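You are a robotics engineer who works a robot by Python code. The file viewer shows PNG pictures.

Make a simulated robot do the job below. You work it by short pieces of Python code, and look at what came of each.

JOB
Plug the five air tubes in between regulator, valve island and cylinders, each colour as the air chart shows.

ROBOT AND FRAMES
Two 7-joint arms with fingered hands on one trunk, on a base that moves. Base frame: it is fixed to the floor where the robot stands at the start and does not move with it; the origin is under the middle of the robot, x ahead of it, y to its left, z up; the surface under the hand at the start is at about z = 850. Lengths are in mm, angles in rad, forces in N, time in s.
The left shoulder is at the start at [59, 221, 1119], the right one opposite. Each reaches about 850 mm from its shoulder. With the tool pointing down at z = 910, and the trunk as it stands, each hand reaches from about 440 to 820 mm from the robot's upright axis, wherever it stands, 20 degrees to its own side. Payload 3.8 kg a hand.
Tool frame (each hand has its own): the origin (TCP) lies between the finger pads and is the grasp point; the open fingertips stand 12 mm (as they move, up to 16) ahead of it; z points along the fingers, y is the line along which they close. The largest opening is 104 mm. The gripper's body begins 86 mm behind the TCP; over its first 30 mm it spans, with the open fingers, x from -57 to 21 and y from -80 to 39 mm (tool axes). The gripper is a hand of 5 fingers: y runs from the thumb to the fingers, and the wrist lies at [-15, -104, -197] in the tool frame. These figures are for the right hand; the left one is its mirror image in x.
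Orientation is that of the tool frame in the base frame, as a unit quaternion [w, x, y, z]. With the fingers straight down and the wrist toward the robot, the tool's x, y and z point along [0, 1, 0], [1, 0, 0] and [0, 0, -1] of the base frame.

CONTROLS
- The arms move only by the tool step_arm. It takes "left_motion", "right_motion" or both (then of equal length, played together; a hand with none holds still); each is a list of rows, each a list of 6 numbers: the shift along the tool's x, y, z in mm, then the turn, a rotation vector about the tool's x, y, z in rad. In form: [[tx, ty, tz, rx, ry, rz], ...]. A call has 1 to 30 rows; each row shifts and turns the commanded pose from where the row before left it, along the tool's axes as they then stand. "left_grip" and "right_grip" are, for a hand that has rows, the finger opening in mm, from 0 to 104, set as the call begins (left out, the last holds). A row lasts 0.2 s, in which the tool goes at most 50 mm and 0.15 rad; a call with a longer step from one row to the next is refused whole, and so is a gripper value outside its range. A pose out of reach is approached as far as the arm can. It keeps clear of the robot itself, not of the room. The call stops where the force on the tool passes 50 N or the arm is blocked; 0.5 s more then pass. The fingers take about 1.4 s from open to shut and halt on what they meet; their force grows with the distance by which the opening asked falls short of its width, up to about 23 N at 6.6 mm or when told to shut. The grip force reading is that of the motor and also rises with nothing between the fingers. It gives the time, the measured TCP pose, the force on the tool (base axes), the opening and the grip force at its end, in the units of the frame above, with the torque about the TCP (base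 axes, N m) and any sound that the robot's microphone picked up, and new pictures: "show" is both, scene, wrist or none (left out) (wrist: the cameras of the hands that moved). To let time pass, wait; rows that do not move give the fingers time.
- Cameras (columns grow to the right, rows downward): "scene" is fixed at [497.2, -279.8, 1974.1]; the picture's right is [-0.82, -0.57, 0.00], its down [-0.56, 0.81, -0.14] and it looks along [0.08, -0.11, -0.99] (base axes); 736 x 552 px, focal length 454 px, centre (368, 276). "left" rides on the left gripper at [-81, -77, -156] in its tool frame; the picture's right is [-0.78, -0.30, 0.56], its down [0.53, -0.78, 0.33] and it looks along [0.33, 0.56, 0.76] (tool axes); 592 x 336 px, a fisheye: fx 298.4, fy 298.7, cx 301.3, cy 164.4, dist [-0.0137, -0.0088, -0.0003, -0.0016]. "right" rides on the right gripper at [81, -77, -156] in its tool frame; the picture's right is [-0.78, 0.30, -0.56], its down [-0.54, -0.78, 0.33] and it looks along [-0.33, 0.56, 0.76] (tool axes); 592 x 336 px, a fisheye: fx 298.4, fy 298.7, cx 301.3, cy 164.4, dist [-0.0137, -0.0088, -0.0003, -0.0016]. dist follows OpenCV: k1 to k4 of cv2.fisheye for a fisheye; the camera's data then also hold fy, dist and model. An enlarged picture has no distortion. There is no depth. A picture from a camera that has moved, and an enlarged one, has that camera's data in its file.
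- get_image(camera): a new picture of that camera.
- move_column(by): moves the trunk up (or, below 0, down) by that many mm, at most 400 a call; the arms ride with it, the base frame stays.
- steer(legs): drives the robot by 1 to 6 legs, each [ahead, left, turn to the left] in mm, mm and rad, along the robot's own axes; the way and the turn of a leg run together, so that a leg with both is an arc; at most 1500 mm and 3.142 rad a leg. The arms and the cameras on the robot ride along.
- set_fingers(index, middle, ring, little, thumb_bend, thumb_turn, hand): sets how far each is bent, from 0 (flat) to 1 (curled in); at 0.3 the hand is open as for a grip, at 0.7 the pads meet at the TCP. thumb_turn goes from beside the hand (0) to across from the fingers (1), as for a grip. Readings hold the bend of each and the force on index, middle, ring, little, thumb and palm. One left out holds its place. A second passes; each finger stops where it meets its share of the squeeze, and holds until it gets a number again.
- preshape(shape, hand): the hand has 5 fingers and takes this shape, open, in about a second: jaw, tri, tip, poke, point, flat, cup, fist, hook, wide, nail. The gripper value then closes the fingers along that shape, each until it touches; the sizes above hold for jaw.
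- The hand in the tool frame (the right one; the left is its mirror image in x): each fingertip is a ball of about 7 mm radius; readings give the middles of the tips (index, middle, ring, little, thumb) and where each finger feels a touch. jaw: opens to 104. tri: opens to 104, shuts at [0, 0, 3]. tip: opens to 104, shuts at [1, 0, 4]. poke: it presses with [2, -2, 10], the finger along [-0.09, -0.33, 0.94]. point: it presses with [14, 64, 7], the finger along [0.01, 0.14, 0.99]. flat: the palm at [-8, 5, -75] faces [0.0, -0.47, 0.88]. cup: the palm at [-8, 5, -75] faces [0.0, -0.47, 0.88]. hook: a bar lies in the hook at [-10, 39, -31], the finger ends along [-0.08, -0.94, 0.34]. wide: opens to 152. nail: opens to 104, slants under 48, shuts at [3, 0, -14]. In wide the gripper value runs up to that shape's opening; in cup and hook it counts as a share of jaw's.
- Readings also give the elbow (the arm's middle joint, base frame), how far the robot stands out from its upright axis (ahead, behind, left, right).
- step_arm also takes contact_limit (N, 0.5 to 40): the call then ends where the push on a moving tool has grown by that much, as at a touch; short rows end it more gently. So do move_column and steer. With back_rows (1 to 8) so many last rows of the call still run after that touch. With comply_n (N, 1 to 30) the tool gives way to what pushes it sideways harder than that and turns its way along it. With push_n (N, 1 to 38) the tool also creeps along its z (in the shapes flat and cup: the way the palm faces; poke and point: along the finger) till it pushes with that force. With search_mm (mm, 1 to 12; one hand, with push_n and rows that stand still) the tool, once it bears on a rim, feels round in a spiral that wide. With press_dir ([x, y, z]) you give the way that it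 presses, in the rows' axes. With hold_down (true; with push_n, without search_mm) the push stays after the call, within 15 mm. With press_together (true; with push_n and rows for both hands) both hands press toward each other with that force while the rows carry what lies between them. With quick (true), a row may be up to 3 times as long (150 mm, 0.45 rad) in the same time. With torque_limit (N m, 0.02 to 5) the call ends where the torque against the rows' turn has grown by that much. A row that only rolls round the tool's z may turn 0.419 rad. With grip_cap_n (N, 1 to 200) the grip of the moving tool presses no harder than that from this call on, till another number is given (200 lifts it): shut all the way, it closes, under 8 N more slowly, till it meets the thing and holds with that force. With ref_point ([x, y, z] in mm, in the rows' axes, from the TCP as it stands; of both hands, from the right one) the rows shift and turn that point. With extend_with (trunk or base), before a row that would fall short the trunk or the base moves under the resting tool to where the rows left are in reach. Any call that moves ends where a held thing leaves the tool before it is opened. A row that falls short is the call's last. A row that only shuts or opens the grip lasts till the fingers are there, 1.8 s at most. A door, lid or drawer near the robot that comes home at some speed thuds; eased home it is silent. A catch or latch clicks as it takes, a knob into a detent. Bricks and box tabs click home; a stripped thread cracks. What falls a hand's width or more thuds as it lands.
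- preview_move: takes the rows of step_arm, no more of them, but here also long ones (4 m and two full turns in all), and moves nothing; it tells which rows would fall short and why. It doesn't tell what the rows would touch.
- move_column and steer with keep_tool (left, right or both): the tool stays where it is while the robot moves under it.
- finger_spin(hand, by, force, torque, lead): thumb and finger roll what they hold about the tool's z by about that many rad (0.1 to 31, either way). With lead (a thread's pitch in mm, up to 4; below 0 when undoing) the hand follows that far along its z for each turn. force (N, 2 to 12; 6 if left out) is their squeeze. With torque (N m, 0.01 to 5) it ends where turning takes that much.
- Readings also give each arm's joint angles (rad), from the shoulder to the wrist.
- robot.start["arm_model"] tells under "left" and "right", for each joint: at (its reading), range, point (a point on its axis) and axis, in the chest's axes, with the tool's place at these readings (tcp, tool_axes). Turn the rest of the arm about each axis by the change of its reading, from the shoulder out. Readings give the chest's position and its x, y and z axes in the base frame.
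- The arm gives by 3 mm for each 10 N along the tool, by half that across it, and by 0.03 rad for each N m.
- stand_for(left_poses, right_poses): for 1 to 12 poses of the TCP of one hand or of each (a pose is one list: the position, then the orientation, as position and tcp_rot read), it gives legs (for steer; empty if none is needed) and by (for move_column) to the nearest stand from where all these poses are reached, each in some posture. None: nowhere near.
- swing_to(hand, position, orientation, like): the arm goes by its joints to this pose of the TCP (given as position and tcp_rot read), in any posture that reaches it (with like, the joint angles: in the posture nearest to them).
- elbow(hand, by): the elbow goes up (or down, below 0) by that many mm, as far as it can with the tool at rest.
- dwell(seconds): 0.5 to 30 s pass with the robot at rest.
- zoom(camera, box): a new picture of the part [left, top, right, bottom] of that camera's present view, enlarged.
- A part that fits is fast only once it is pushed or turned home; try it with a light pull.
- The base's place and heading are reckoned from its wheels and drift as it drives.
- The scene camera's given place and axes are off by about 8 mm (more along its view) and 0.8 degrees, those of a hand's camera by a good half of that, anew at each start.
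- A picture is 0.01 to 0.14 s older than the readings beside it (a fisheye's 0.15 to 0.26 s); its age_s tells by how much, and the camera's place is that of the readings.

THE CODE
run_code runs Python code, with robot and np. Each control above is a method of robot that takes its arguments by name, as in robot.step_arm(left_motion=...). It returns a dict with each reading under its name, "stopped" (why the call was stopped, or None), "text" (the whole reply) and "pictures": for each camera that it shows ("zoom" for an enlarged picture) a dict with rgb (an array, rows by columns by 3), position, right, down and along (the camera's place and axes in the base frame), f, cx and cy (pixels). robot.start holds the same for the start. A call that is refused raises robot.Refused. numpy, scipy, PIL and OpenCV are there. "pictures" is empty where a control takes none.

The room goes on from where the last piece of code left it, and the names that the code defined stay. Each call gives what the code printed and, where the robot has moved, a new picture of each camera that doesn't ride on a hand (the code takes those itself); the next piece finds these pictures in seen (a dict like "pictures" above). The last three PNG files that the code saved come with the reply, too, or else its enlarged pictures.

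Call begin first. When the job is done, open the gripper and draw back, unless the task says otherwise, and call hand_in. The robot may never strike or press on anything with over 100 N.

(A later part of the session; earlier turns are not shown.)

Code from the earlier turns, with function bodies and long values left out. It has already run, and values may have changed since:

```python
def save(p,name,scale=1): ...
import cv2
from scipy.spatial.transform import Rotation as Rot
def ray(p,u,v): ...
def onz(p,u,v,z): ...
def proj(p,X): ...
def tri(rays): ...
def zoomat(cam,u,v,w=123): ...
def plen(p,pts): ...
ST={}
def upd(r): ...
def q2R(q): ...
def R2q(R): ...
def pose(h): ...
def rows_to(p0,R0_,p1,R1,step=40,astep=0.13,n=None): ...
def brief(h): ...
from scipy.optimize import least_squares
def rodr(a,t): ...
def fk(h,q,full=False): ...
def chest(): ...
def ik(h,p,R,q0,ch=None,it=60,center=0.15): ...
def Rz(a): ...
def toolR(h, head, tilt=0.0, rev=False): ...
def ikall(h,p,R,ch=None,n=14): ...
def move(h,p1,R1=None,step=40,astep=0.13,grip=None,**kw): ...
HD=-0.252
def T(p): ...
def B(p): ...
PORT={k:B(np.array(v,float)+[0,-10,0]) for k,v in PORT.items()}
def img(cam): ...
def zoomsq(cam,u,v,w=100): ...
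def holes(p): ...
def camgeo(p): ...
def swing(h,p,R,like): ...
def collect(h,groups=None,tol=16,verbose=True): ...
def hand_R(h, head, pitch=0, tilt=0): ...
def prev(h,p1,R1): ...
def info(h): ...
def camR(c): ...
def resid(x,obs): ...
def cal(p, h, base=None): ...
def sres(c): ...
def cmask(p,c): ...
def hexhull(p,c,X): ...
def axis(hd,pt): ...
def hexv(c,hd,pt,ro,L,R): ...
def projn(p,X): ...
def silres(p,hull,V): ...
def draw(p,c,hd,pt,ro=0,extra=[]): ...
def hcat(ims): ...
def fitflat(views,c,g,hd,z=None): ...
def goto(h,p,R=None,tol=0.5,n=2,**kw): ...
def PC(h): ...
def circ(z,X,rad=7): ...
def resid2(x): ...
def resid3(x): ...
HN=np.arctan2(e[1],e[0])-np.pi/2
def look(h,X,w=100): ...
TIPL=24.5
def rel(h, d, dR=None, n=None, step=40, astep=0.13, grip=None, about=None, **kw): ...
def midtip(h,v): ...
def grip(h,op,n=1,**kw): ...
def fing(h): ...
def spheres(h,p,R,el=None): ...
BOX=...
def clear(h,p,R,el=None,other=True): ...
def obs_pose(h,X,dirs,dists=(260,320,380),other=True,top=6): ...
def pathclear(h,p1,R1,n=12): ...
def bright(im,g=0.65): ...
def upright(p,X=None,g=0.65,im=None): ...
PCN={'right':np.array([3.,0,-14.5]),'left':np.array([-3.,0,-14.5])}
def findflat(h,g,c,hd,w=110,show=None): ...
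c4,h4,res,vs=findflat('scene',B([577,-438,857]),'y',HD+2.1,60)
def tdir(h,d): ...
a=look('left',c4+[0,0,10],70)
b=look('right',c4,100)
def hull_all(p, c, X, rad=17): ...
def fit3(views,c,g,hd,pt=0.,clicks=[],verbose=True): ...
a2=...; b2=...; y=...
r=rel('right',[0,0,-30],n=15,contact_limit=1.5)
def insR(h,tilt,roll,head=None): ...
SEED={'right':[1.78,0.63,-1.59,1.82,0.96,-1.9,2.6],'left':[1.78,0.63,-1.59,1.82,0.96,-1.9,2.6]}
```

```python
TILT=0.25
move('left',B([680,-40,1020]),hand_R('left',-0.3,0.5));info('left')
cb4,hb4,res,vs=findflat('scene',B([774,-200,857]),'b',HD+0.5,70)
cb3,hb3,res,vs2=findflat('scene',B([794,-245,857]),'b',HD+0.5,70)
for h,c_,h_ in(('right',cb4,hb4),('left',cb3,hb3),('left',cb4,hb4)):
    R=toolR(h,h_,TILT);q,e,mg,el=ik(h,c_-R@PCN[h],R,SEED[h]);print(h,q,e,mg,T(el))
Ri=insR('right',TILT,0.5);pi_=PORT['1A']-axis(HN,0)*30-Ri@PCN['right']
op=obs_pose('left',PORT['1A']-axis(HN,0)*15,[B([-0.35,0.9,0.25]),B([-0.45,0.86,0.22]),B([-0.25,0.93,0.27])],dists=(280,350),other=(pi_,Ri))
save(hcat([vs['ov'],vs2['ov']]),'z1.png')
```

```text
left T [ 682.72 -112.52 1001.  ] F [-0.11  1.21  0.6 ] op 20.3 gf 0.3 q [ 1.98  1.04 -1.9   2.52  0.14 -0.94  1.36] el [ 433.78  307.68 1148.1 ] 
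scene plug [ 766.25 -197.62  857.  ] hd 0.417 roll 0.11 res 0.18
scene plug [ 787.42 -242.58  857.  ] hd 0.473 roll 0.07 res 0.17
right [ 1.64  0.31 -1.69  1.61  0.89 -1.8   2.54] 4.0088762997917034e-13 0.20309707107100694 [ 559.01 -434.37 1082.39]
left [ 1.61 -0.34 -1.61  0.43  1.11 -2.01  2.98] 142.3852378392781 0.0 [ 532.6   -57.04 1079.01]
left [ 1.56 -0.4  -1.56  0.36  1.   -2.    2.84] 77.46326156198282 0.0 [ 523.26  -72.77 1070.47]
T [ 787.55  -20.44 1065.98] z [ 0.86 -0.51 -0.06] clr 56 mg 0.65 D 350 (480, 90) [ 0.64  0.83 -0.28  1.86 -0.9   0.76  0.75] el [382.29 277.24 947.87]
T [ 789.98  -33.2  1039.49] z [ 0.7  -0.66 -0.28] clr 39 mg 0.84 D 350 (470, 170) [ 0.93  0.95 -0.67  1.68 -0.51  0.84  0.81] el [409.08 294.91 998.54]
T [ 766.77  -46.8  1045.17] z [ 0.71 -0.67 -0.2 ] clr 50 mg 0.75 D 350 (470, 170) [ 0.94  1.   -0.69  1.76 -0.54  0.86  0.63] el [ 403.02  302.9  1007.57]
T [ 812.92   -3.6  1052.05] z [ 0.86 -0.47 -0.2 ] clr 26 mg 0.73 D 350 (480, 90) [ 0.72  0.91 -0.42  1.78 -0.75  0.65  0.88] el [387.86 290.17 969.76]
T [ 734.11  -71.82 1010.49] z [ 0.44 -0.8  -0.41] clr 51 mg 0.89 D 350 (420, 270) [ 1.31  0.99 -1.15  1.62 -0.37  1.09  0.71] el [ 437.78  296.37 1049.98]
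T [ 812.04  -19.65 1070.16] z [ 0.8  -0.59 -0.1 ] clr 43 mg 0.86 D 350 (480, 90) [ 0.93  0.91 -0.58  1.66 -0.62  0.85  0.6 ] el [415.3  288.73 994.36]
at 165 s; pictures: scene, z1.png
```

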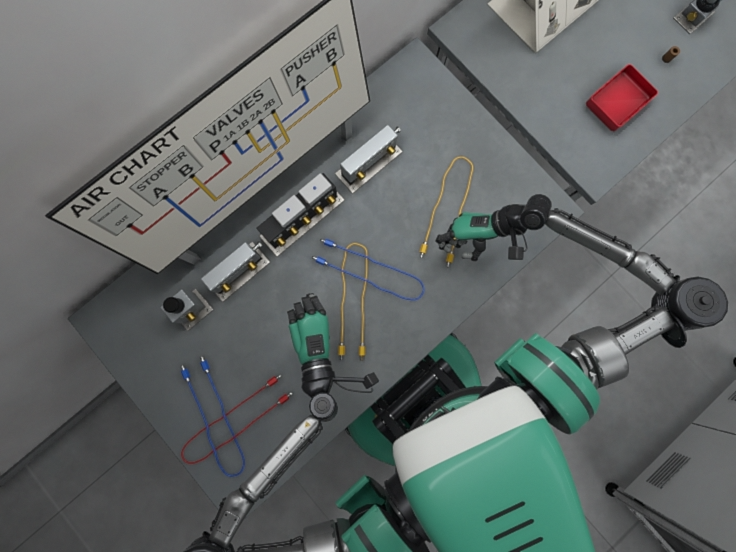

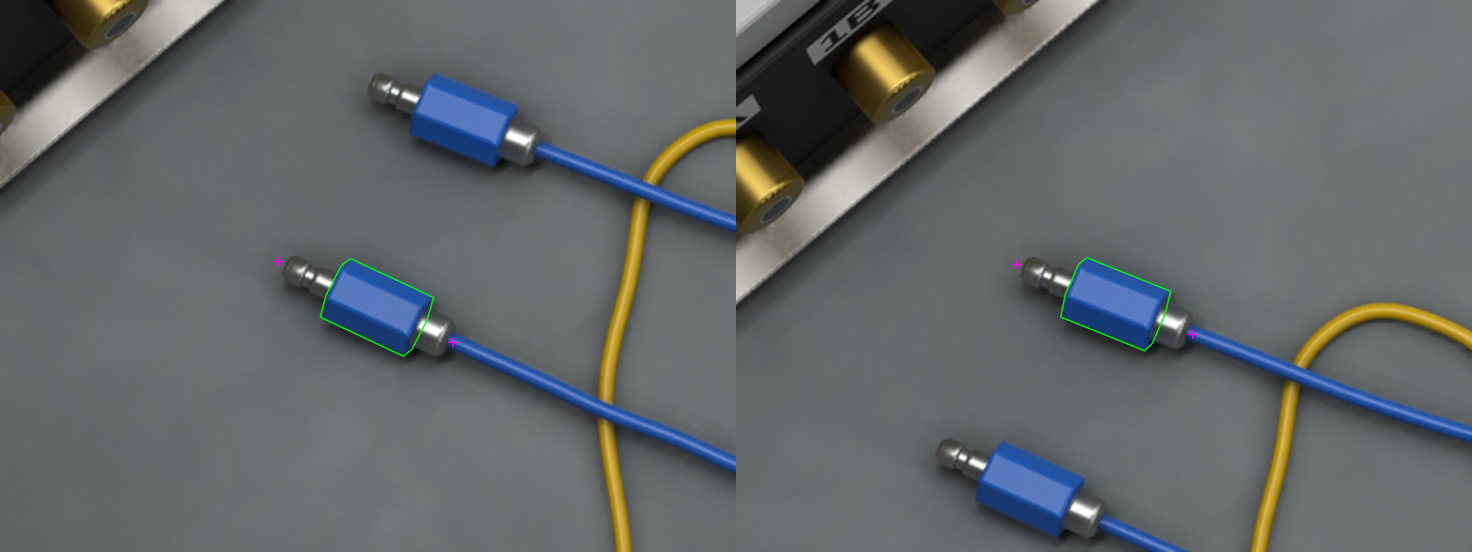

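```python
def clear(h,p,R,el=None,other=True):
    C,r=spheres(h,p,R,el);Ct=C@Rz(-HD).T;m=1e9
    for j,(lo,hi) in enumerate(BOX):
        d=np.linalg.norm(np.maximum(0,np.maximum(np.array(lo)-Ct,Ct-np.array(hi))),axis=1)-r
        if j==5 and el is not None:d=d[:-1]
        m=min(m,d.min())
    if other is not False:
        o='left' if h=='right' else 'right'
        for C2,r2 in ([spheres(o,*pose(o),ST[o+'_elbow'])] if other is True else other):
            m=min(m,(np.linalg.norm(C[:,None]-C2[None],axis=2)-r[:,None]-r2[None]).min())
    return m
def armS(h,p,R):
    q,e,mg,el=ik(h,p,R,SEED[h],it=40);return spheres(h,p,R,el)
def move(h,p1,R1=None,step=40,astep=0.13,grip=None,**kw):
    p0,R0_=pose(h)
    if R1 is None:R1=R0_
    rows=rows_to(p0,R0_,np.array(p1,float),R1,step,astep)
    for i in range(0,len(rows),30):
        a={h+'_motion':rows[i:i+30]}
        if grip is not None:a[h+'_grip']=grip
        r=upd(robot.step_arm(**a,**kw))
        if r['stopped']:print('STOPPED',r['stopped']);break
    p,R=pose(h);e=np.linalg.norm(p-p1);ea=np.linalg.norm(Rot.from_matrix(R.T@R1).as_rotvec())
    if e>4 or ea>0.03:print('SHORT by %.1f mm %.2f rad'%(e,ea),r['text'].split('\n')[-1][:300])
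    return r
Rp=toolR('right',hb4,TILT);pp_=cb4-Rp@PCN['right']
oth=[armS('right',pi_,Ri),armS('right',pp_,Rp),armS('right',pp_+[0,0,60],Rp)]
op=obs_pose('left',PORT['1A']-axis(HN,0)*15,[B([-0.35,0.9,0.25]),B([-0.45,0.86,0.22]),B([-0.25,0.93,0.27])],dists=(420,480),other=oth)
```

```text
T [ 740.46   73.53 1012.01] z [ 0.44 -0.71 -0.55] clr 64 mg 0.90 D 480 (400, 200) [ 1.68  1.31 -1.67  1.58  0.05  1.09  0.93] el [ 367.91  342.05 1107.09]
T [ 729.31   68.5  1040.26] z [ 0.31 -0.88 -0.37] clr 70 mg 0.76 D 480 (420, 270) [ 1.55  1.26 -1.59  1.51  0.29  1.25  0.97] el [ 380.16  336.53 1093.85]
T [ 751.6    92.94 1055.99] z [ 0.66 -0.66 -0.35] clr 62 mg 0.79 D 480 (470, 170) [ 1.8   1.41 -1.77  1.67  0.24  1.    0.59] el [ 341.82  350.24 1115.02]
T [ 729.43   65.5  1020.83] z [ 0.53 -0.67 -0.52] clr 72 mg 0.85 D 480 (400, 200) [ 1.74  1.35 -1.67  1.66 -0.05  1.08  0.77] el [ 358.68  345.34 1112.98]
T [ 754.14  108.73 1080.79] z [ 0.86 -0.47 -0.2 ] clr 75 mg 0.65 D 480 (480, 90) [ 1.99  1.53 -1.91  1.83  0.23  0.81  0.26] el [ 305.33  357.2  1116.88]
T [ 711.99   58.19 1045.12] z [ 0.35 -0.85 -0.39] clr 86 mg 0.73 D 480 (420, 270) [ 1.63  1.29 -1.62  1.56  0.18  1.28  0.83] el [ 375.53  339.   1102.75]
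at 165 s; pictures: none, as the robot has not moved
```

```python
def swing(h,p,R,like=None,minclr=20,dry=False):
    q0=np.array(ST[h+'_joint angles']);q,e,mg,el=ik(h,np.array(p,float),R,q0 if like is None else like)
    cp,cR=chest();cl=[]
    for t in np.linspace(0,1,15):
        x_,R_,P_,A_=fk(h,q0+(q-q0)*t,True);cl.append(clear(h,cR@x_+cp,cR@R_,cR@P_[3]+cp))
    print('ik',q,'err %.1f mg %.2f'%(e,mg),'el',T(el),'clear',np.round(cl))
    if dry or e>2 or min(cl[1:])<min(minclr,cl[0],cl[-1])-1:print('not moved');return None
    r=upd(robot.swing_to(hand=h,position=[float(x) for x in p],orientation=R2q(R),like=[float(x) for x in q]));info(h);return r
swing('left',*op[3],like=[1.74,1.35,-1.67,1.66,-0.05,1.08,0.77])
OBSL=op[3]
print(pathclear('right',pp_+[0,0,90],Rp),prev('right',pp_+[0,0,90],Rp)['text'][:200])
```

```text
ik [ 1.47  1.35 -1.37  1.66 -0.13  1.08  0.83] err 0.0 mg 0.85 el [ 357.2   345.15 1097.44] clear [ 70.  90. 104.  95.  87.  82.  77.  74.  72.  71.  70.  67.  61.  64.  72.]
left T [ 729.4    64.71 1021.5 ] F [-0.37  0.22  0.1 ] op 20.3 gf 0.1 q [ 1.42  1.34 -1.32  1.66 -0.14  1.08  0.84] el [ 355.92  346.18 1097.3 ] 
29.78612737829951 every row is in reach
right fingertips at the last pose, as now bent (base frame): [[696.0, -404.0, 944.0], [673.0, -383.0, 973.0], [655.0, -382.0, 977.0], [642.0, -384.0, 981.0], [688.0, -363.0, 945.
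at 167 s; pictures: scene
```

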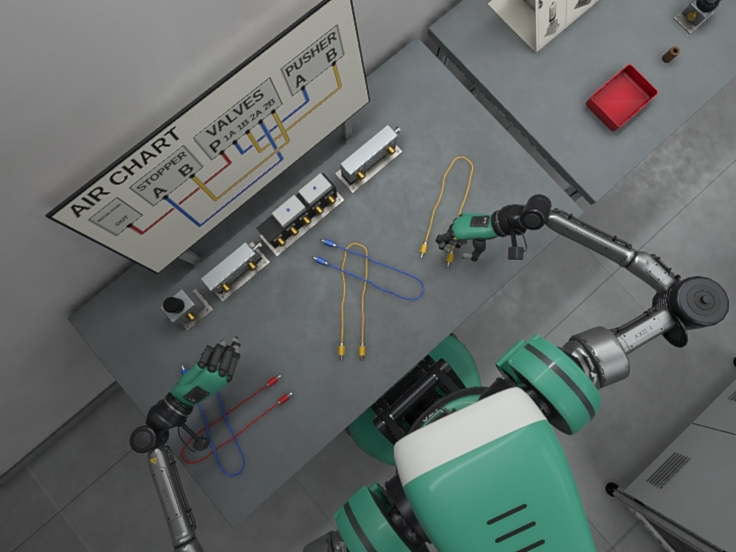

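```python
move('right',pp_+[0,0,70],Rp,grip=26);info('right')
move('right',pp_+[0,0,17],Rp);upd(robot.dwell(seconds=0.5));info('right')
c_,h_,res,v=findflat('right',cb4,'b',hb4);print(T(midtip('right',v)-c_))
a=look('left',c_+[0,0,10],60)
save(hcat([bright(v['ov']),upright(a),a['full']]),'z1.png')
```

```text
right T [ 766.4  -198.89  909.5 ] F [-0.6  -0.88 -0.3 ] op 26.4 gf 0.0 q [ 1.67  0.33 -1.55  1.64  0.9  -1.94  2.45] el [ 557.21 -438.41 1099.9 ] 
right T [ 766.69 -199.22  860.2 ] F [ 0.78 -0.63  0.2 ] op 26.4 gf 0.0 q [ 1.65  0.31 -1.67  1.62  0.9  -1.84  2.52] el [ 559.89 -436.79 1088.7 ] 
right plug [ 767.93 -198.19  857.  ] hd 0.431 roll 0.18 res 0.38
[-3.16 -0.4  17.92]
at 172 s; pictures: scene, z1.png
```

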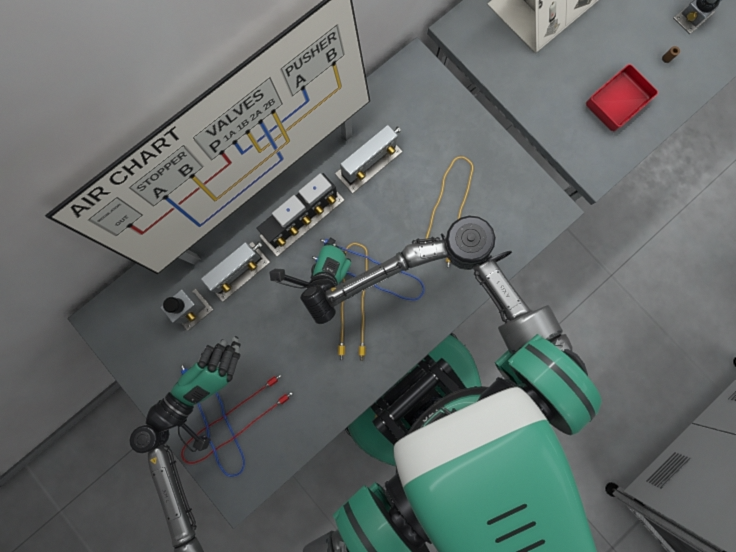

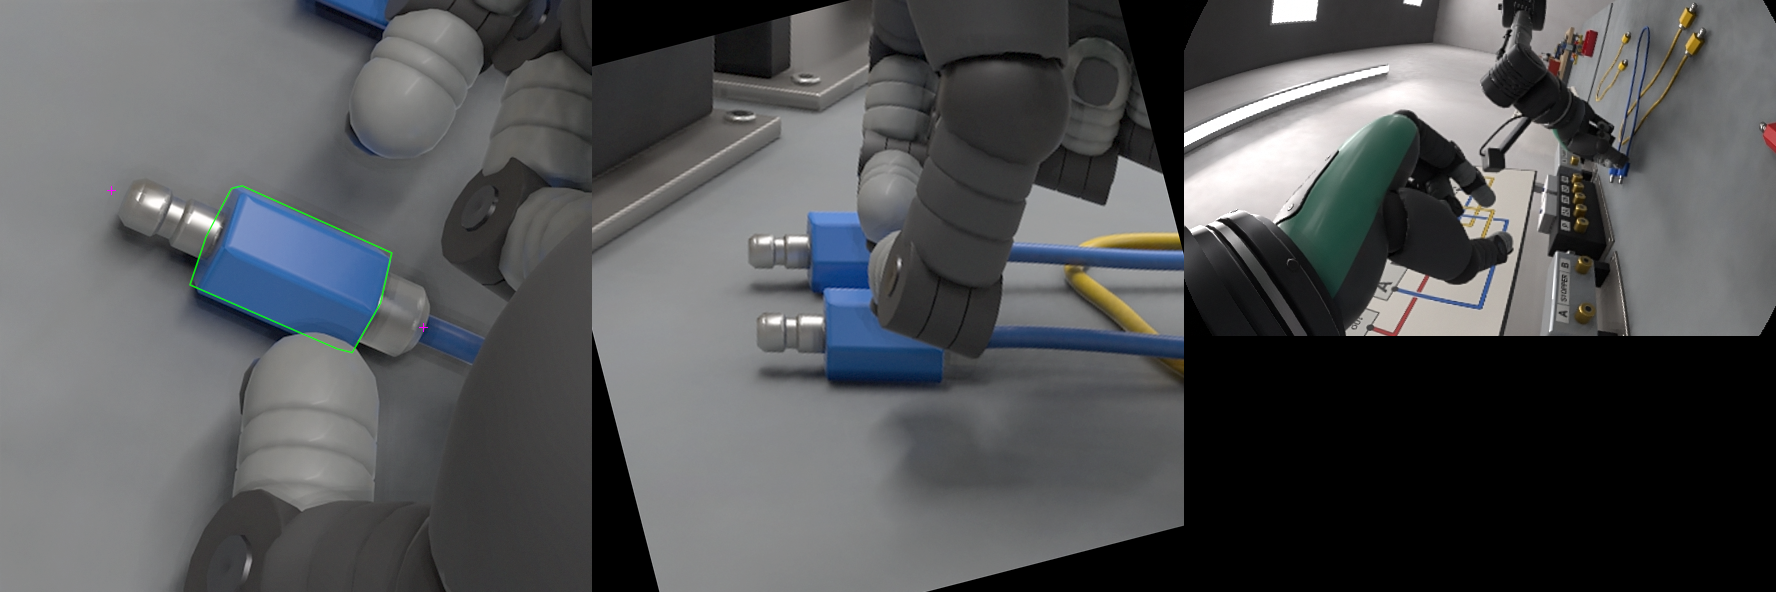

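```python
def fing(h): print(h,'op',ST[h+'_opening'],'gf',ST[h+'_grip_force'],'ff',ST[h+'_finger forces'],'tips',ST[h+'_fingertips'][0],ST[h+'_fingertips'][4],'F',T(ST[h+'_wrist_force']))
def upd(r):
    for k in list(ST):
        if k.endswith(('_touch','_mean force')):ST.pop(k)
    for k,v in r.items():
        if k not in('pictures','text'): ST[k]=v
    return r
def down_and_grip(h,v,c_,hd,back=0.5,lift=24):
    d=c_-axis(hd,0)*back-midtip(h,v);dz=d[2];d[2]=0
    rel(h,d+[0,0,dz+10],n=3)
    r=rel(h,[0,0,-14],n=10,contact_limit=2.5);upd(robot.dwell(seconds=0.5));fing(h);print(' touch',ST.get(h+'_touch'),'z',pose(h)[0][2])
    b0=look(h,c_,100)
    r=grip(h,0,n=1,grip_cap_n=5,push_n=3,press_dir=tdir(h,[0,0,-1]));fing(h)
    r=rel(h,[0,0,lift],n=3);grip(h,0,n=5,grip_cap_n=200);upd(robot.dwell(seconds=1));fing(h);print(' touch',ST.get(h+'_touch'))
    return b0
def pinch(h): p,R=pose(h);return p+R@PCN[h]
b0=down_and_grip('right',v,c_,h_)
b1=look('right',pinch('right'),100);a=look('left',pinch('right'),50)
save(hcat([bright(b0['rgb']),bright(b1['rgb']),upright(a)]),'z1.png')
```

```text
STOPPED stopped in row 7 (right hand): the force on the tool changed by as much as was asked; the commanded pose now lies on the row's line, as far along as the tool got
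right op 26.4 gf 0.0 ff [0.1, 0.1, 0.1, 0.0, 1.1, 0.0] tips [3.1, 21.6, -14.0] [2.3, -21.3, -14.9] F [-0.29  0.34  1.7 ]
 touch [None, None, None, None, [-2.4, -22.6, -7.5]] z 845.1
right op 10.5 gf 5.3 ff [5.9, 0.1, 0.0, 0.1, 7.3, 0.0] tips [4.0, 11.4, -14.1] [2.8, -13.9, -16.0] F [-0.59  0.67  3.1 ]
right op 8.1 gf 10.4 ff [9.6, 0.0, 0.1, 0.0, 9.5, 0.0] tips [4.4, 10.9, -13.2] [2.6, -12.9, -15.7] F [-0.46 -0.63 -1.2 ]
 touch [[4.2, 6.0, -13.9], None, None, None, [2.9, -8.0, -13.3]]
at 181 s; pictures: scene, z1.png
```

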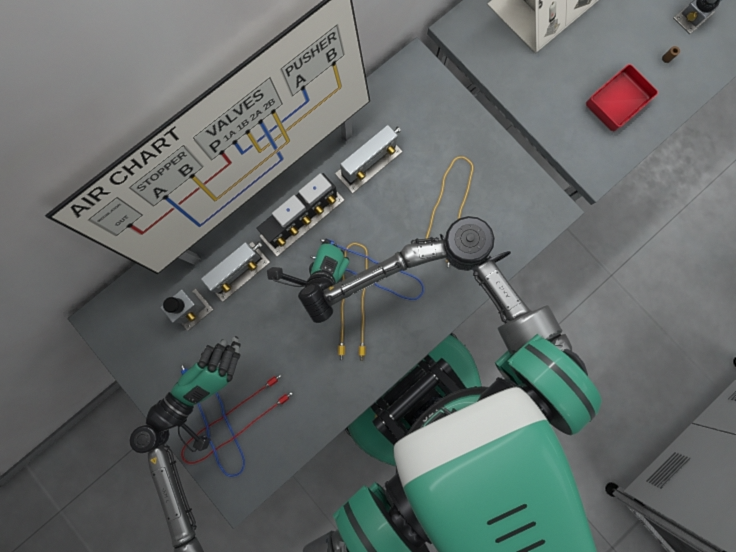

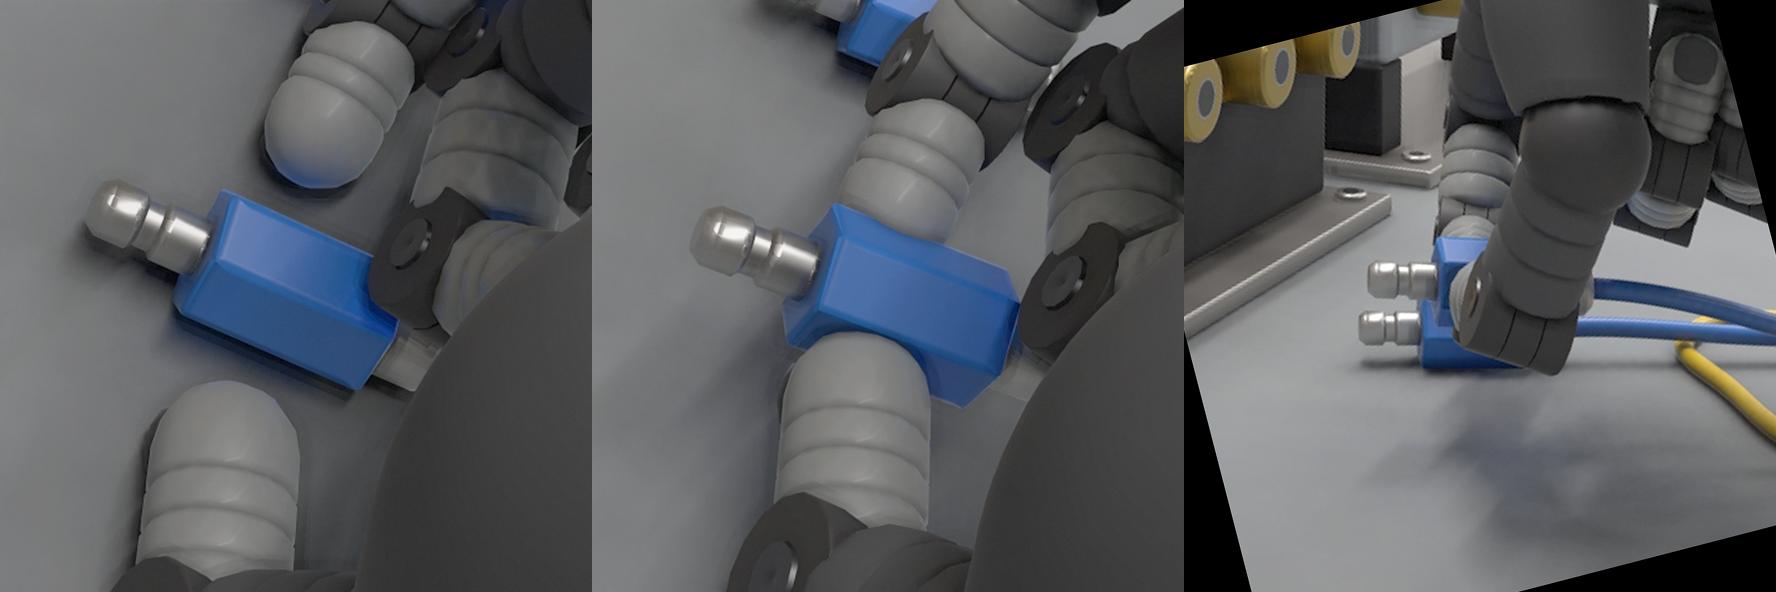

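```python
N=axis(HN,0);LAT=np.array([-np.sin(HN),np.cos(HN),0]);UP=np.array([0,0,1.])
def NT(d): return np.array([d@N,d@LAT,d@UP])
def FN(d): return d[0]*N+d[1]*LAT+d[2]*UP
rel('right',[0,0,20],n=2)
Ri=insR('right',TILT,0.5);pi_=PORT['1A']-N*(TIPL+12)-Ri@PCN['right']
print(prev('right',pi_,Ri)['text'][:60])
move('right',pi_,Ri,step=12,astep=0.08);upd(robot.dwell(seconds=1));info('right');fing('right')
b1=look('right',PORT['1A']-N*20,120);a=look('left',PORT['1A']-N*20,50)
def mark(p,pts,im=None):
    im=(p['rgb'] if im is None else im).copy()
    for X in pts:
        u,v=projn(p,X)[0];cv2.drawMarker(im,(int(round(u)),int(round(v))),(255,0,255),cv2.MARKER_CROSS,9,1)
    return im
save(hcat([bright(mark(b1,[PORT['1A']])),bright(mark(a,[PORT['1A']]))]),'z1.png',1.5)
```

```text
every row is in reach
right fingertips at the last pose, as 
right T [ 814.37 -188.7   887.1 ] F [-0.24 -0.27 -0.8 ] op 8.0 gf 9.7 q [ 1.54  0.36 -1.35  1.4   1.1  -1.71  2.68] el [ 552.34 -452.37 1069.4 ] 
right op 8.0 gf 9.7 ff [9.2, 0.0, 0.0, 0.0, 9.1, 0.0] tips [4.4, 10.9, -13.2] [3.8, -12.1, -14.7] F [-0.24 -0.27 -0.8 ]
at 185 s; pictures: scene, z1.png
```

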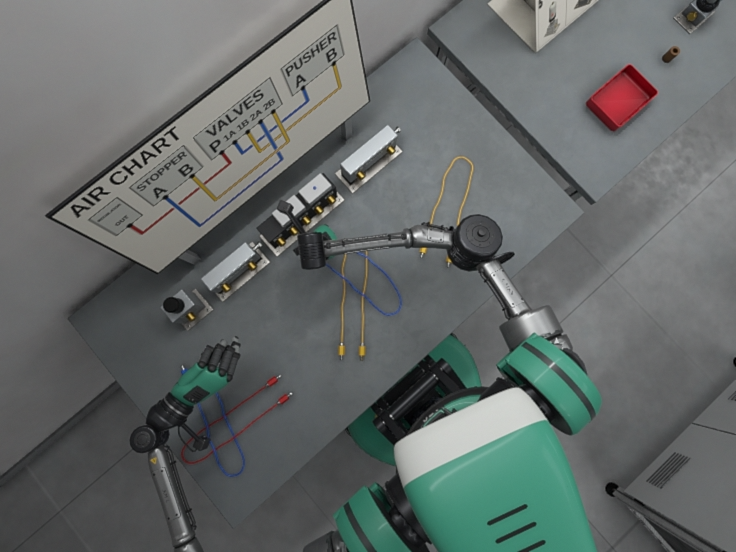

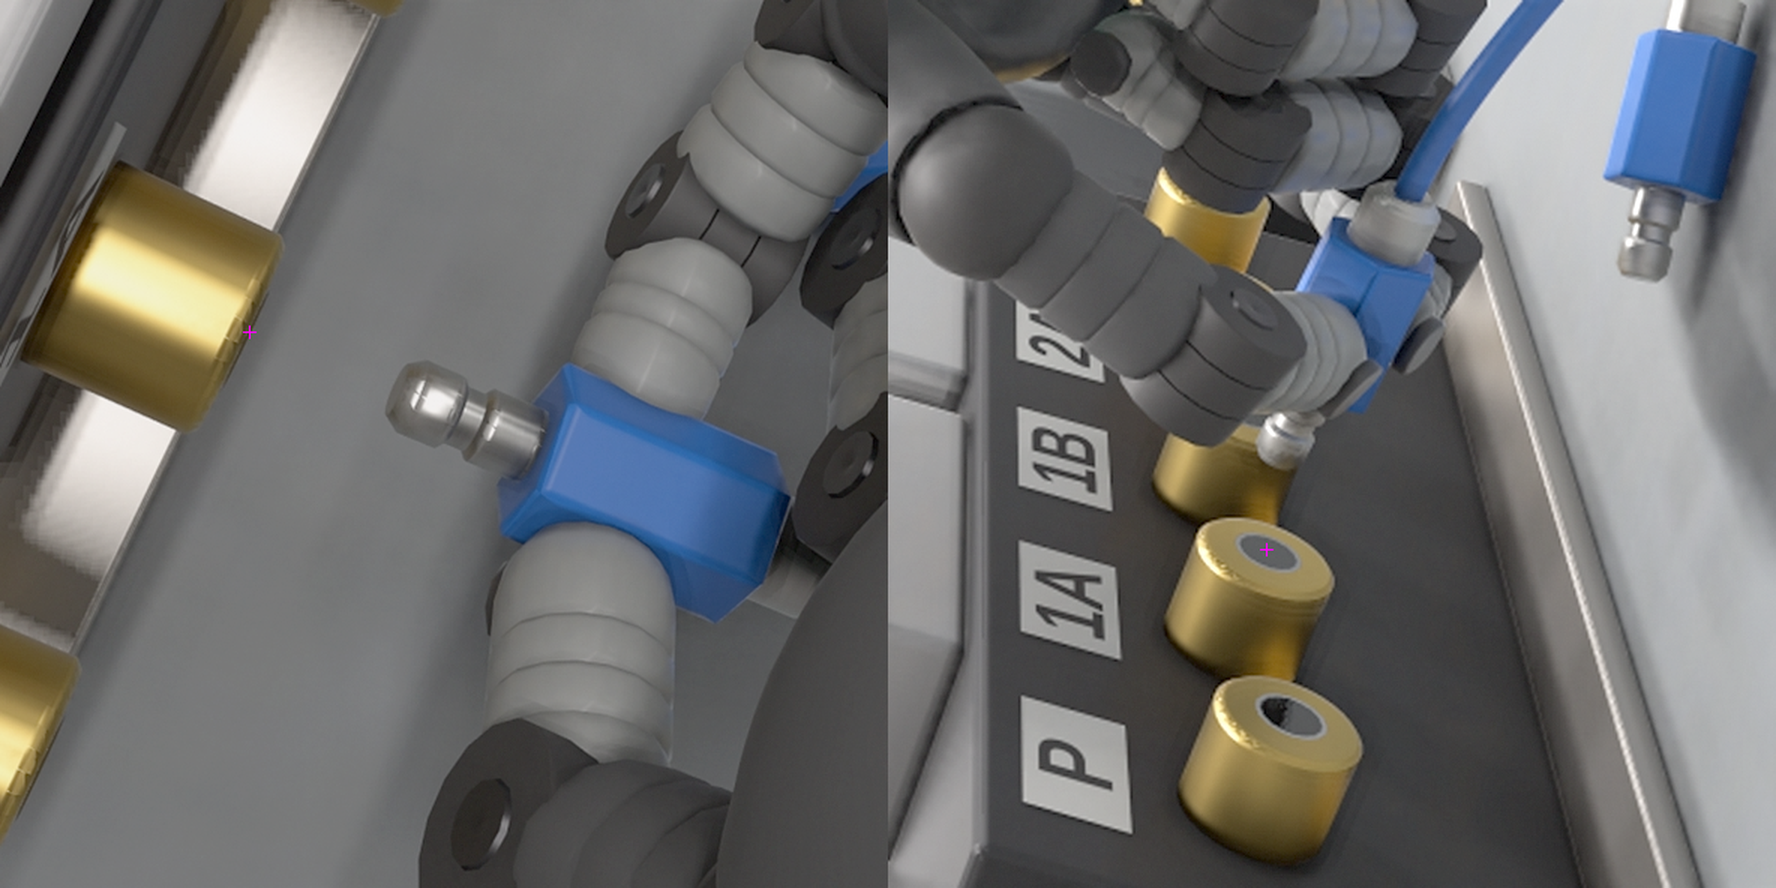

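```python
SC=11.;N0,N1,HW=-68,18,19
def rect(p,P,e2,g=0.7):
    n=np.arange(int((N1-N0)*SC))/SC+N0;w=HW-np.arange(int(2*HW*SC))/SC
    X=P+n[None,:,None]*N+w[:,None,None]*e2;uv=projn(p,X.reshape(-1,3)).reshape(len(w),len(n),2).astype(np.float32)
    return bright(cv2.remap(p['rgb'],uv[...,0],uv[...,1],cv2.INTER_CUBIC),g)
def grid(im):
    im=im.copy();ov=im.copy();H,W=im.shape[:2]
    for w,c in[(0,(255,0,255)),(3.25,(0,255,0)),(-3.25,(0,255,0)),(9,(0,255,255)),(-9,(0,255,255))]:
        y=int(round((HW-w)*SC));x0=0 if abs(w)<5 else int(-N0*SC)
        for x in range(x0,W,12):cv2.line(ov,(x,y),(x+5,y),c,1)
    for n in range(-60,20,10):
        x=int(round((n-N0)*SC));cv2.line(ov,(x,0),(x,12 if n else H),(255,0,255),1);cv2.putText(ov,str(n),(x+2,24),0,0.45,(255,255,255),1)
    return ov
VW={}
def two(h,k,name='z1.png',ob=None,extra=None):
    o=ob or ('left' if h=='right' else 'right');P=PORT[k]
    b=look(h,P-N*24,140);a=look(o,P-N*24,70 if o!='scene' else 60)
    VW.update(b=b,a=a,k=k,h=h)
    save(np.vstack([grid(rect(b,P,LAT)),grid(rect(a,P,UP))]),name)
def unrect(view,x,y):
    P=PORT[VW['k']];H=int(2*HW*SC)
    if view=='a':y-=H
    X=P+(x/SC+N0)*N+(HW-y/SC)*(LAT if view=='b' else UP);o=VW[view]['position'];d=X-o;return o,d/np.linalg.norm(d)
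two('right','1A')
print((HW*SC,3*HW*SC))
```

```text
(209.0, 627.0)
at 185 s; pictures: z1.png
```

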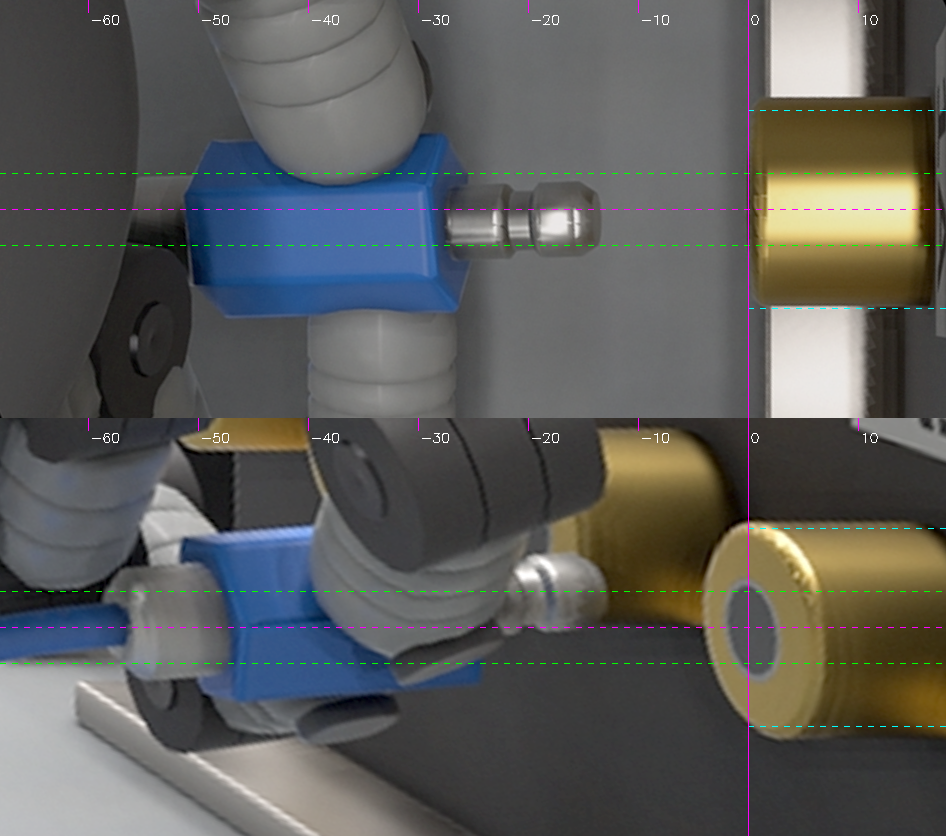

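```python
def meas(bb,br,bp,ab,ar,ap):
    # rectified pixels: bulb centre, a rear point on the axis, port centre; top view (b) then side view (a)
    P=PORT[VW['k']];H=int(2*HW*SC);x0=-N0*SC
    ob=np.array([bp[0]-x0,bp[1]-HW*SC]);oa=np.array([ap[0]-x0,ap[1]-H-HW*SC])
    pts=[]
    rb=[unrect('b',*(np.array(q)-ob)) for q in(bb,br)];ra=[unrect('a',*(np.array(q)-oa)) for q in(ab,ar)]
    bulb,e=tri([rb[0],ra[0]])
    nb=np.cross(rb[0][1],rb[1][1]);na=np.cross(ra[0][1],ra[1][1]);ax=np.cross(nb,na);ax/=np.linalg.norm(ax);ax*=np.sign(ax@N)
    print('bulb',NT(bulb-P),'miss %.2f'%e[0],'axis',NT(ax)*100);return bulb,ax
def align(bulb,ax,gap,rot=True,n=4):
    h=VW['h'];P=PORT[VW['k']];b=VW['b']
    dR=Rot.align_vectors([N],[ax])[0].as_matrix() if rot else np.eye(3)
    about=b['R'].T@(bulb-b['p']);d=P-N*(gap+3.2)-bulb
    r=rel(h,d,dR,about=about,n=n);upd(robot.dwell(seconds=0.7));return r
bulb,ax=meas((565,219),(215,229),(748,201),(570,591),(178,621),(751,630))
align(bulb,ax,5);info('right');two('right','1A')
```

```text
bulb [-15.97  -1.63   3.2 ] miss 0.32 axis [99.62  2.43  8.32]
right T [ 822.14 -186.39  886.8 ] F [ 0.59 -0.67  0.  ] op 8.0 gf 10.3 q [ 1.56  0.29 -1.33  1.25  1.15 -1.74  2.63] el [ 557.08 -429.87 1074.3 ]
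at 187 s; pictures: scene, z1.png
```

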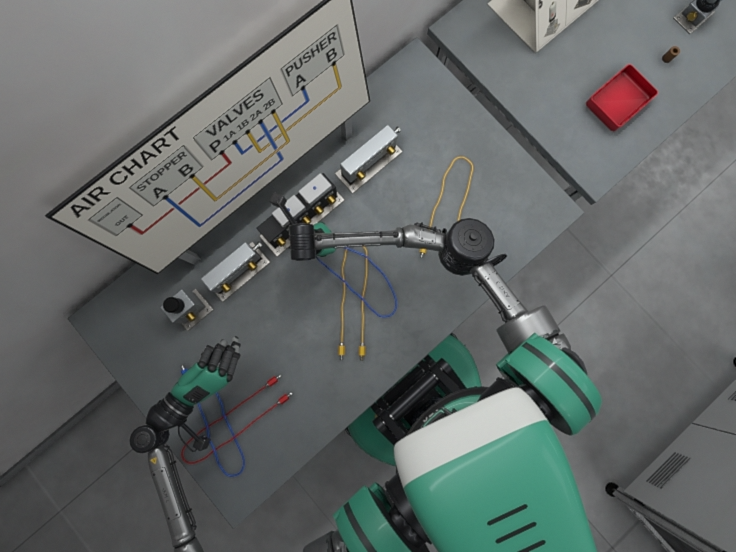

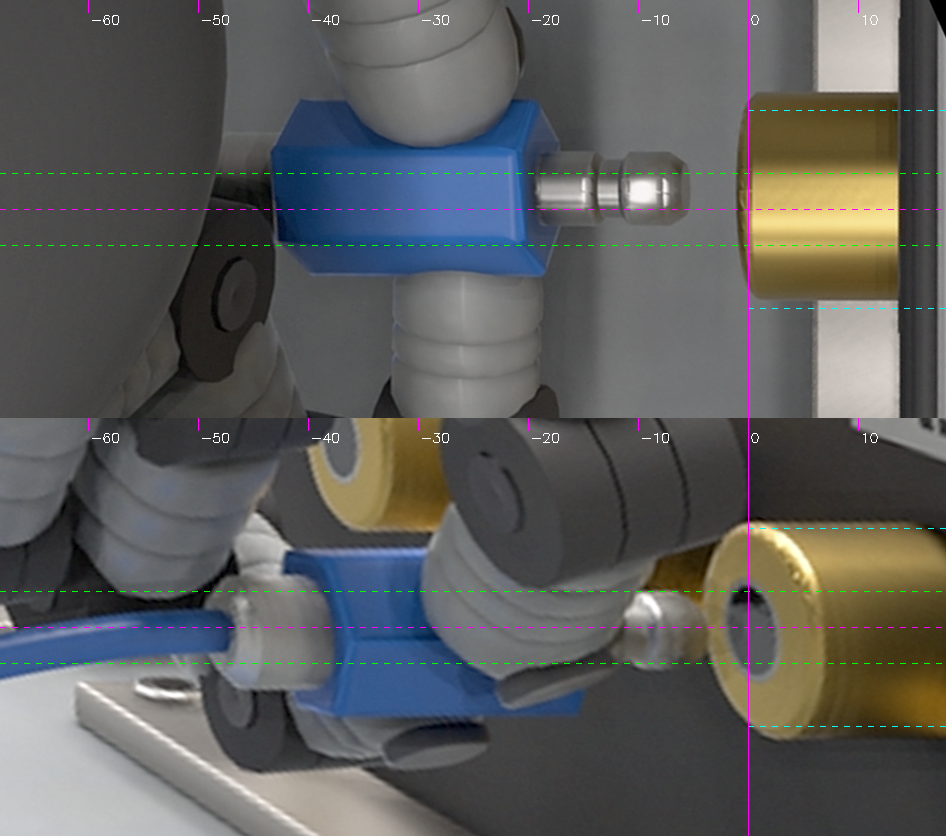

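```python
rel('right',FN([3,-0.6,0]),n=2)
r=rel('right',FN([17,0,0]),n=17,contact_limit=3);print(r['text'].split('\n')[-1]);upd(robot.dwell(seconds=0.5));info('right');fing('right');print([k for k in r if 'sound' in k])
two('right','1A')
```

```text
STOPPED stopped in row 9 (right hand): the force on the tool changed by as much as was asked; the commanded pose now lies on the row's line, as far along as the tool got
stopped in row 9 (right hand): the force on the tool changed by as much as was asked; the commanded pose now lies on the row's line, as far along as the tool got
right T [ 830.45 -187.77  885.6 ] F [-1.07  0.55  1.1 ] op 6.5 gf 11.8 q [ 1.56  0.27 -1.33  1.19  1.14 -1.72  2.6 ] el [ 558.49 -423.73 1076.2 ] 
right op 6.5 gf 11.8 ff [12.3, 0.0, 0.0, 0.0, 13.3, 0.2] tips [3.6, 9.7, -12.5] [3.8, -12.1, -14.7] F [-1.07  0.55  1.1 ]
[]
at 191 s; pictures: scene, z1.png
```

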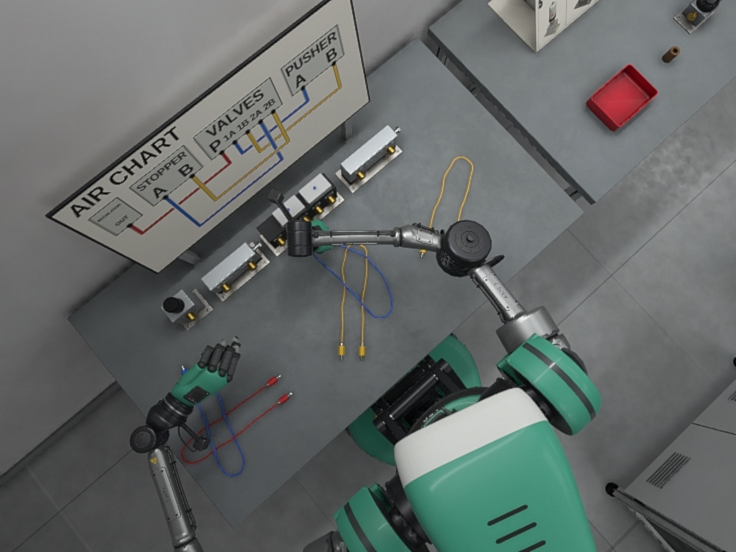

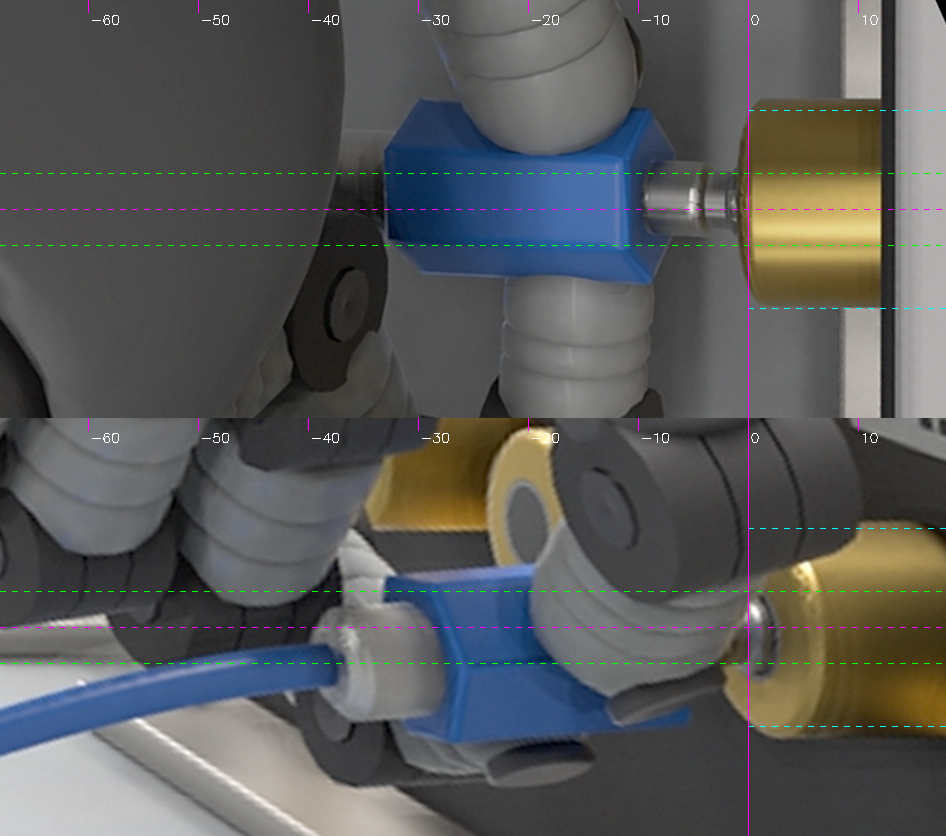

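```python
def snd(r): 
    s=[l for l in r['text'].split('\n') if any(w in l for w in('sound','click','heard','thud','crack'))]
    if s:print('SOUND',s)
r=rel('right',FN([0.5,-0.8,2.0]),n=2);snd(r);upd(robot.dwell(seconds=0.5));info('right')
two('right','1A','z1.png')
r=rel('right',FN([12,0,0]),n=16,contact_limit=8);snd(r);r=upd(robot.dwell(seconds=0.5));snd(r);info('right');fing('right')
two('right','1A','z2.png')
```

```text
right T [ 831.3  -188.68  885.9 ] F [-0.62  1.6  -0.3 ] op 6.5 gf 10.5 q [ 1.56  0.27 -1.33  1.2   1.14 -1.73  2.6 ] el [ 557.31 -424.34 1078.2 ] 
STOPPED stopped in row 12 (right hand): the force on the tool changed by as much as was asked; the commanded pose now lies on the row's line, as far along as the tool got
right T [ 835.54 -187.49  886.4 ] F [-3.62  1.24 -1.5 ] op 6.5 gf 22.8 q [ 1.57  0.26 -1.33  1.16  1.14 -1.72  2.58] el [ 560.12 -420.01 1072.8 ] 
right op 6.5 gf 22.8 ff [19.9, 0.1, 0.0, 0.0, 20.2, 0.0] tips [3.0, 9.7, -13.9] [3.2, -12.9, -15.7] F [-3.62  1.24 -1.5 ]
at 195 s; pictures: scene, z1.png, z2.png
```

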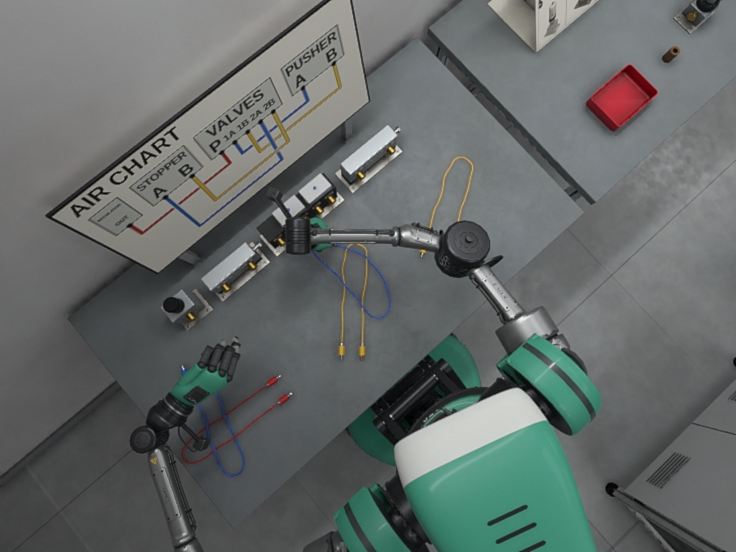

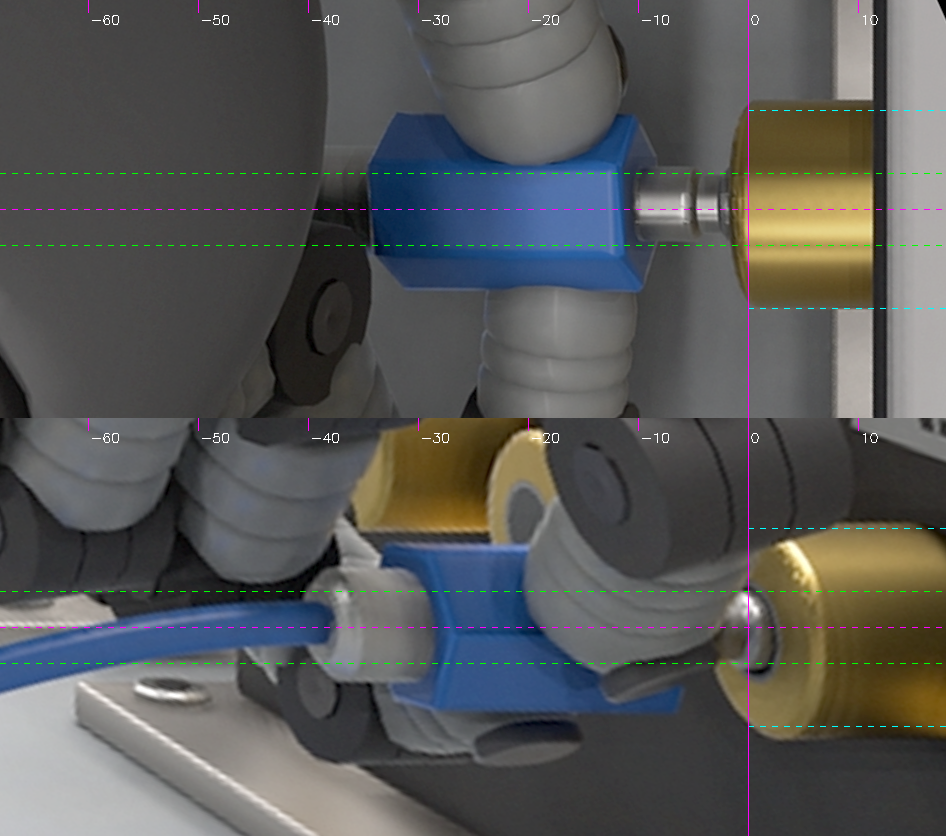

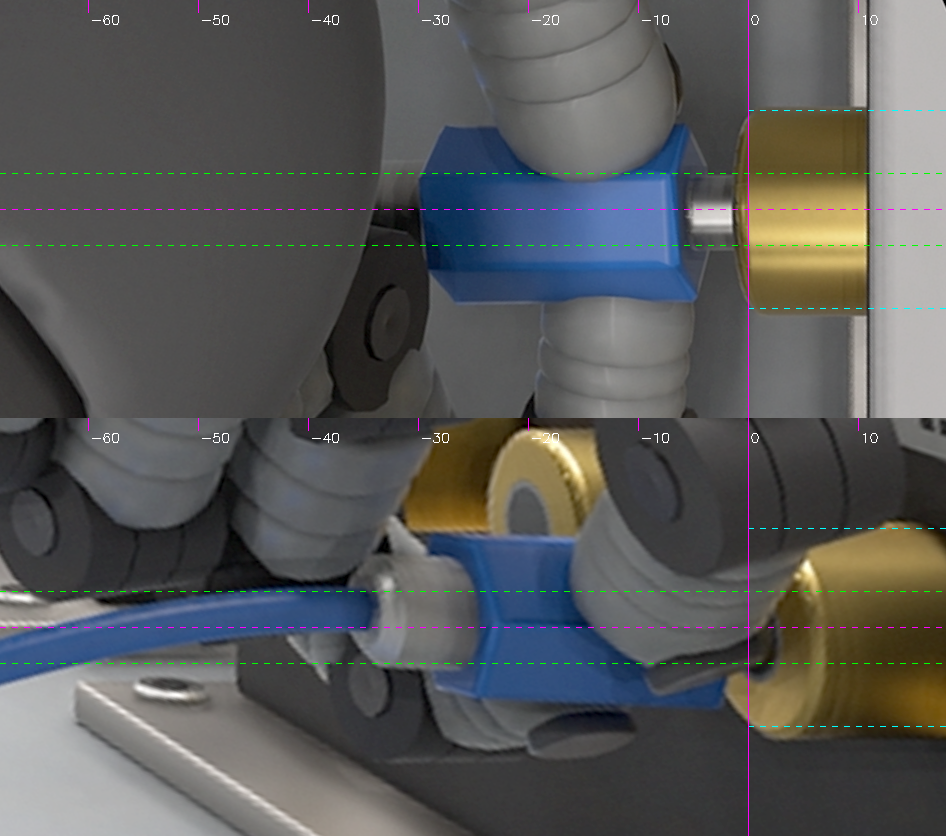

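```python
r=rel('right',FN([0.5,0,-0.8]),n=1)
r=rel('right',FN([10,0,0]),n=14,contact_limit=13);snd(r);print(r['text'][-1500:]);r=upd(robot.dwell(seconds=0.5));snd(r);info('right');fing('right')
two('right','1A','z1.png')
```

```text
SOUND ['heard: snap']
 198.8
left_position: [723.2, -118.1, 1021.0]
left_tcp_rot: [0.393, 0.85, -0.196, 0.292]
left_wrist_force: [-0.4, 0.2, 0.3]
left_wrist_torque: [-0.01, -0.01, -0.01]
left_opening: 20.3
left_grip_force: 0.0
left_shape: tip
left_bend: [0.62, 0.93, 0.95, 0.96, 0.63, 1.0]
left_finger forces: [0.0, 0.1, 0.0, 0.0, 0.0, 0.1]
left_fingertips: [[-0.1, 17.5, 4.3], [9.0, -3.7, -47.1], [25.2, -7.0, -55.4], [37.0, -7.5, -61.5], [0.0, -17.8, 3.2]]
left_joint angles: [1.424, 1.34, -1.328, 1.656, -0.14, 1.084, 0.838]
left_elbow: [429.6, 243.7, 1098.8]
right_position: [768.9, -391.1, 886.5]
right_tcp_rot: [-0.231, 0.95, -0.172, 0.117]
right_wrist_force: [-11.9, 3.7, -3.0]
right_wrist_torque: [-0.04, -0.17, -0.09]
right_opening: 6.1
right_grip_force: 23.3
right_shape: nail
right_bend: [0.75, 1.0, 1.0, 1.0, 0.5, 1.0]
right_finger forces: [21.0, 0.1, 0.1, 0.0, 20.2, 0.1]
right_fingertips: [[3.0, 9.7, -13.9], [-8.0, -2.6, -58.5], [-24.2, -3.4, -66.5], [-37.4, -5.2, -70.9], [2.7, -12.6, -17.1]]
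right_touch: [[3.0, 6.0, -13.7], -, -, -, [2.7, -7.6, -14.9]]
right_joint angles: [1.569, 0.234, -1.326, 1.112, 1.133, -1.714, 2.555]
right_elbow: [441.0, -537.3, 1075.7]
right joints allow a turn about the tool's z of: [0.698, -2.269]
trunk travel left (down, up): [-201.0, 255.0]
robot x, y, heading: [164.6, -204.9, -0.242]
stands out: [643.0, 357.0, 561.0, 337.0]
chest position: [182.8, -208.1, 1127.3]
chest axes: [[0.9569, -0.2357, -0.1694], [0.2391, 0.971, -0.0002], [0.1646, -0.0403, 0.9855]]
heard: snap
right T [ 842.13 -187.03  886.5 ] F [-12.71   0.03  -3.1 ] op 6.1 gf 23.2 q [ 1.57  0.23 -1.33  1.11  1.13 -1.71  2.56] el [ 561.04 -410.37 1075.7 ] 
right op 6.1 gf 23.2 ff [21.0, 0.0, 0.0, 0.0, 20.0, 0.0] tips [3.0, 9.7, -13.9] [2.7, -12.6, -17.1] F [-12.71   0.03  -3.1 ]
at 199 s; pictures: scene, z1.png
```

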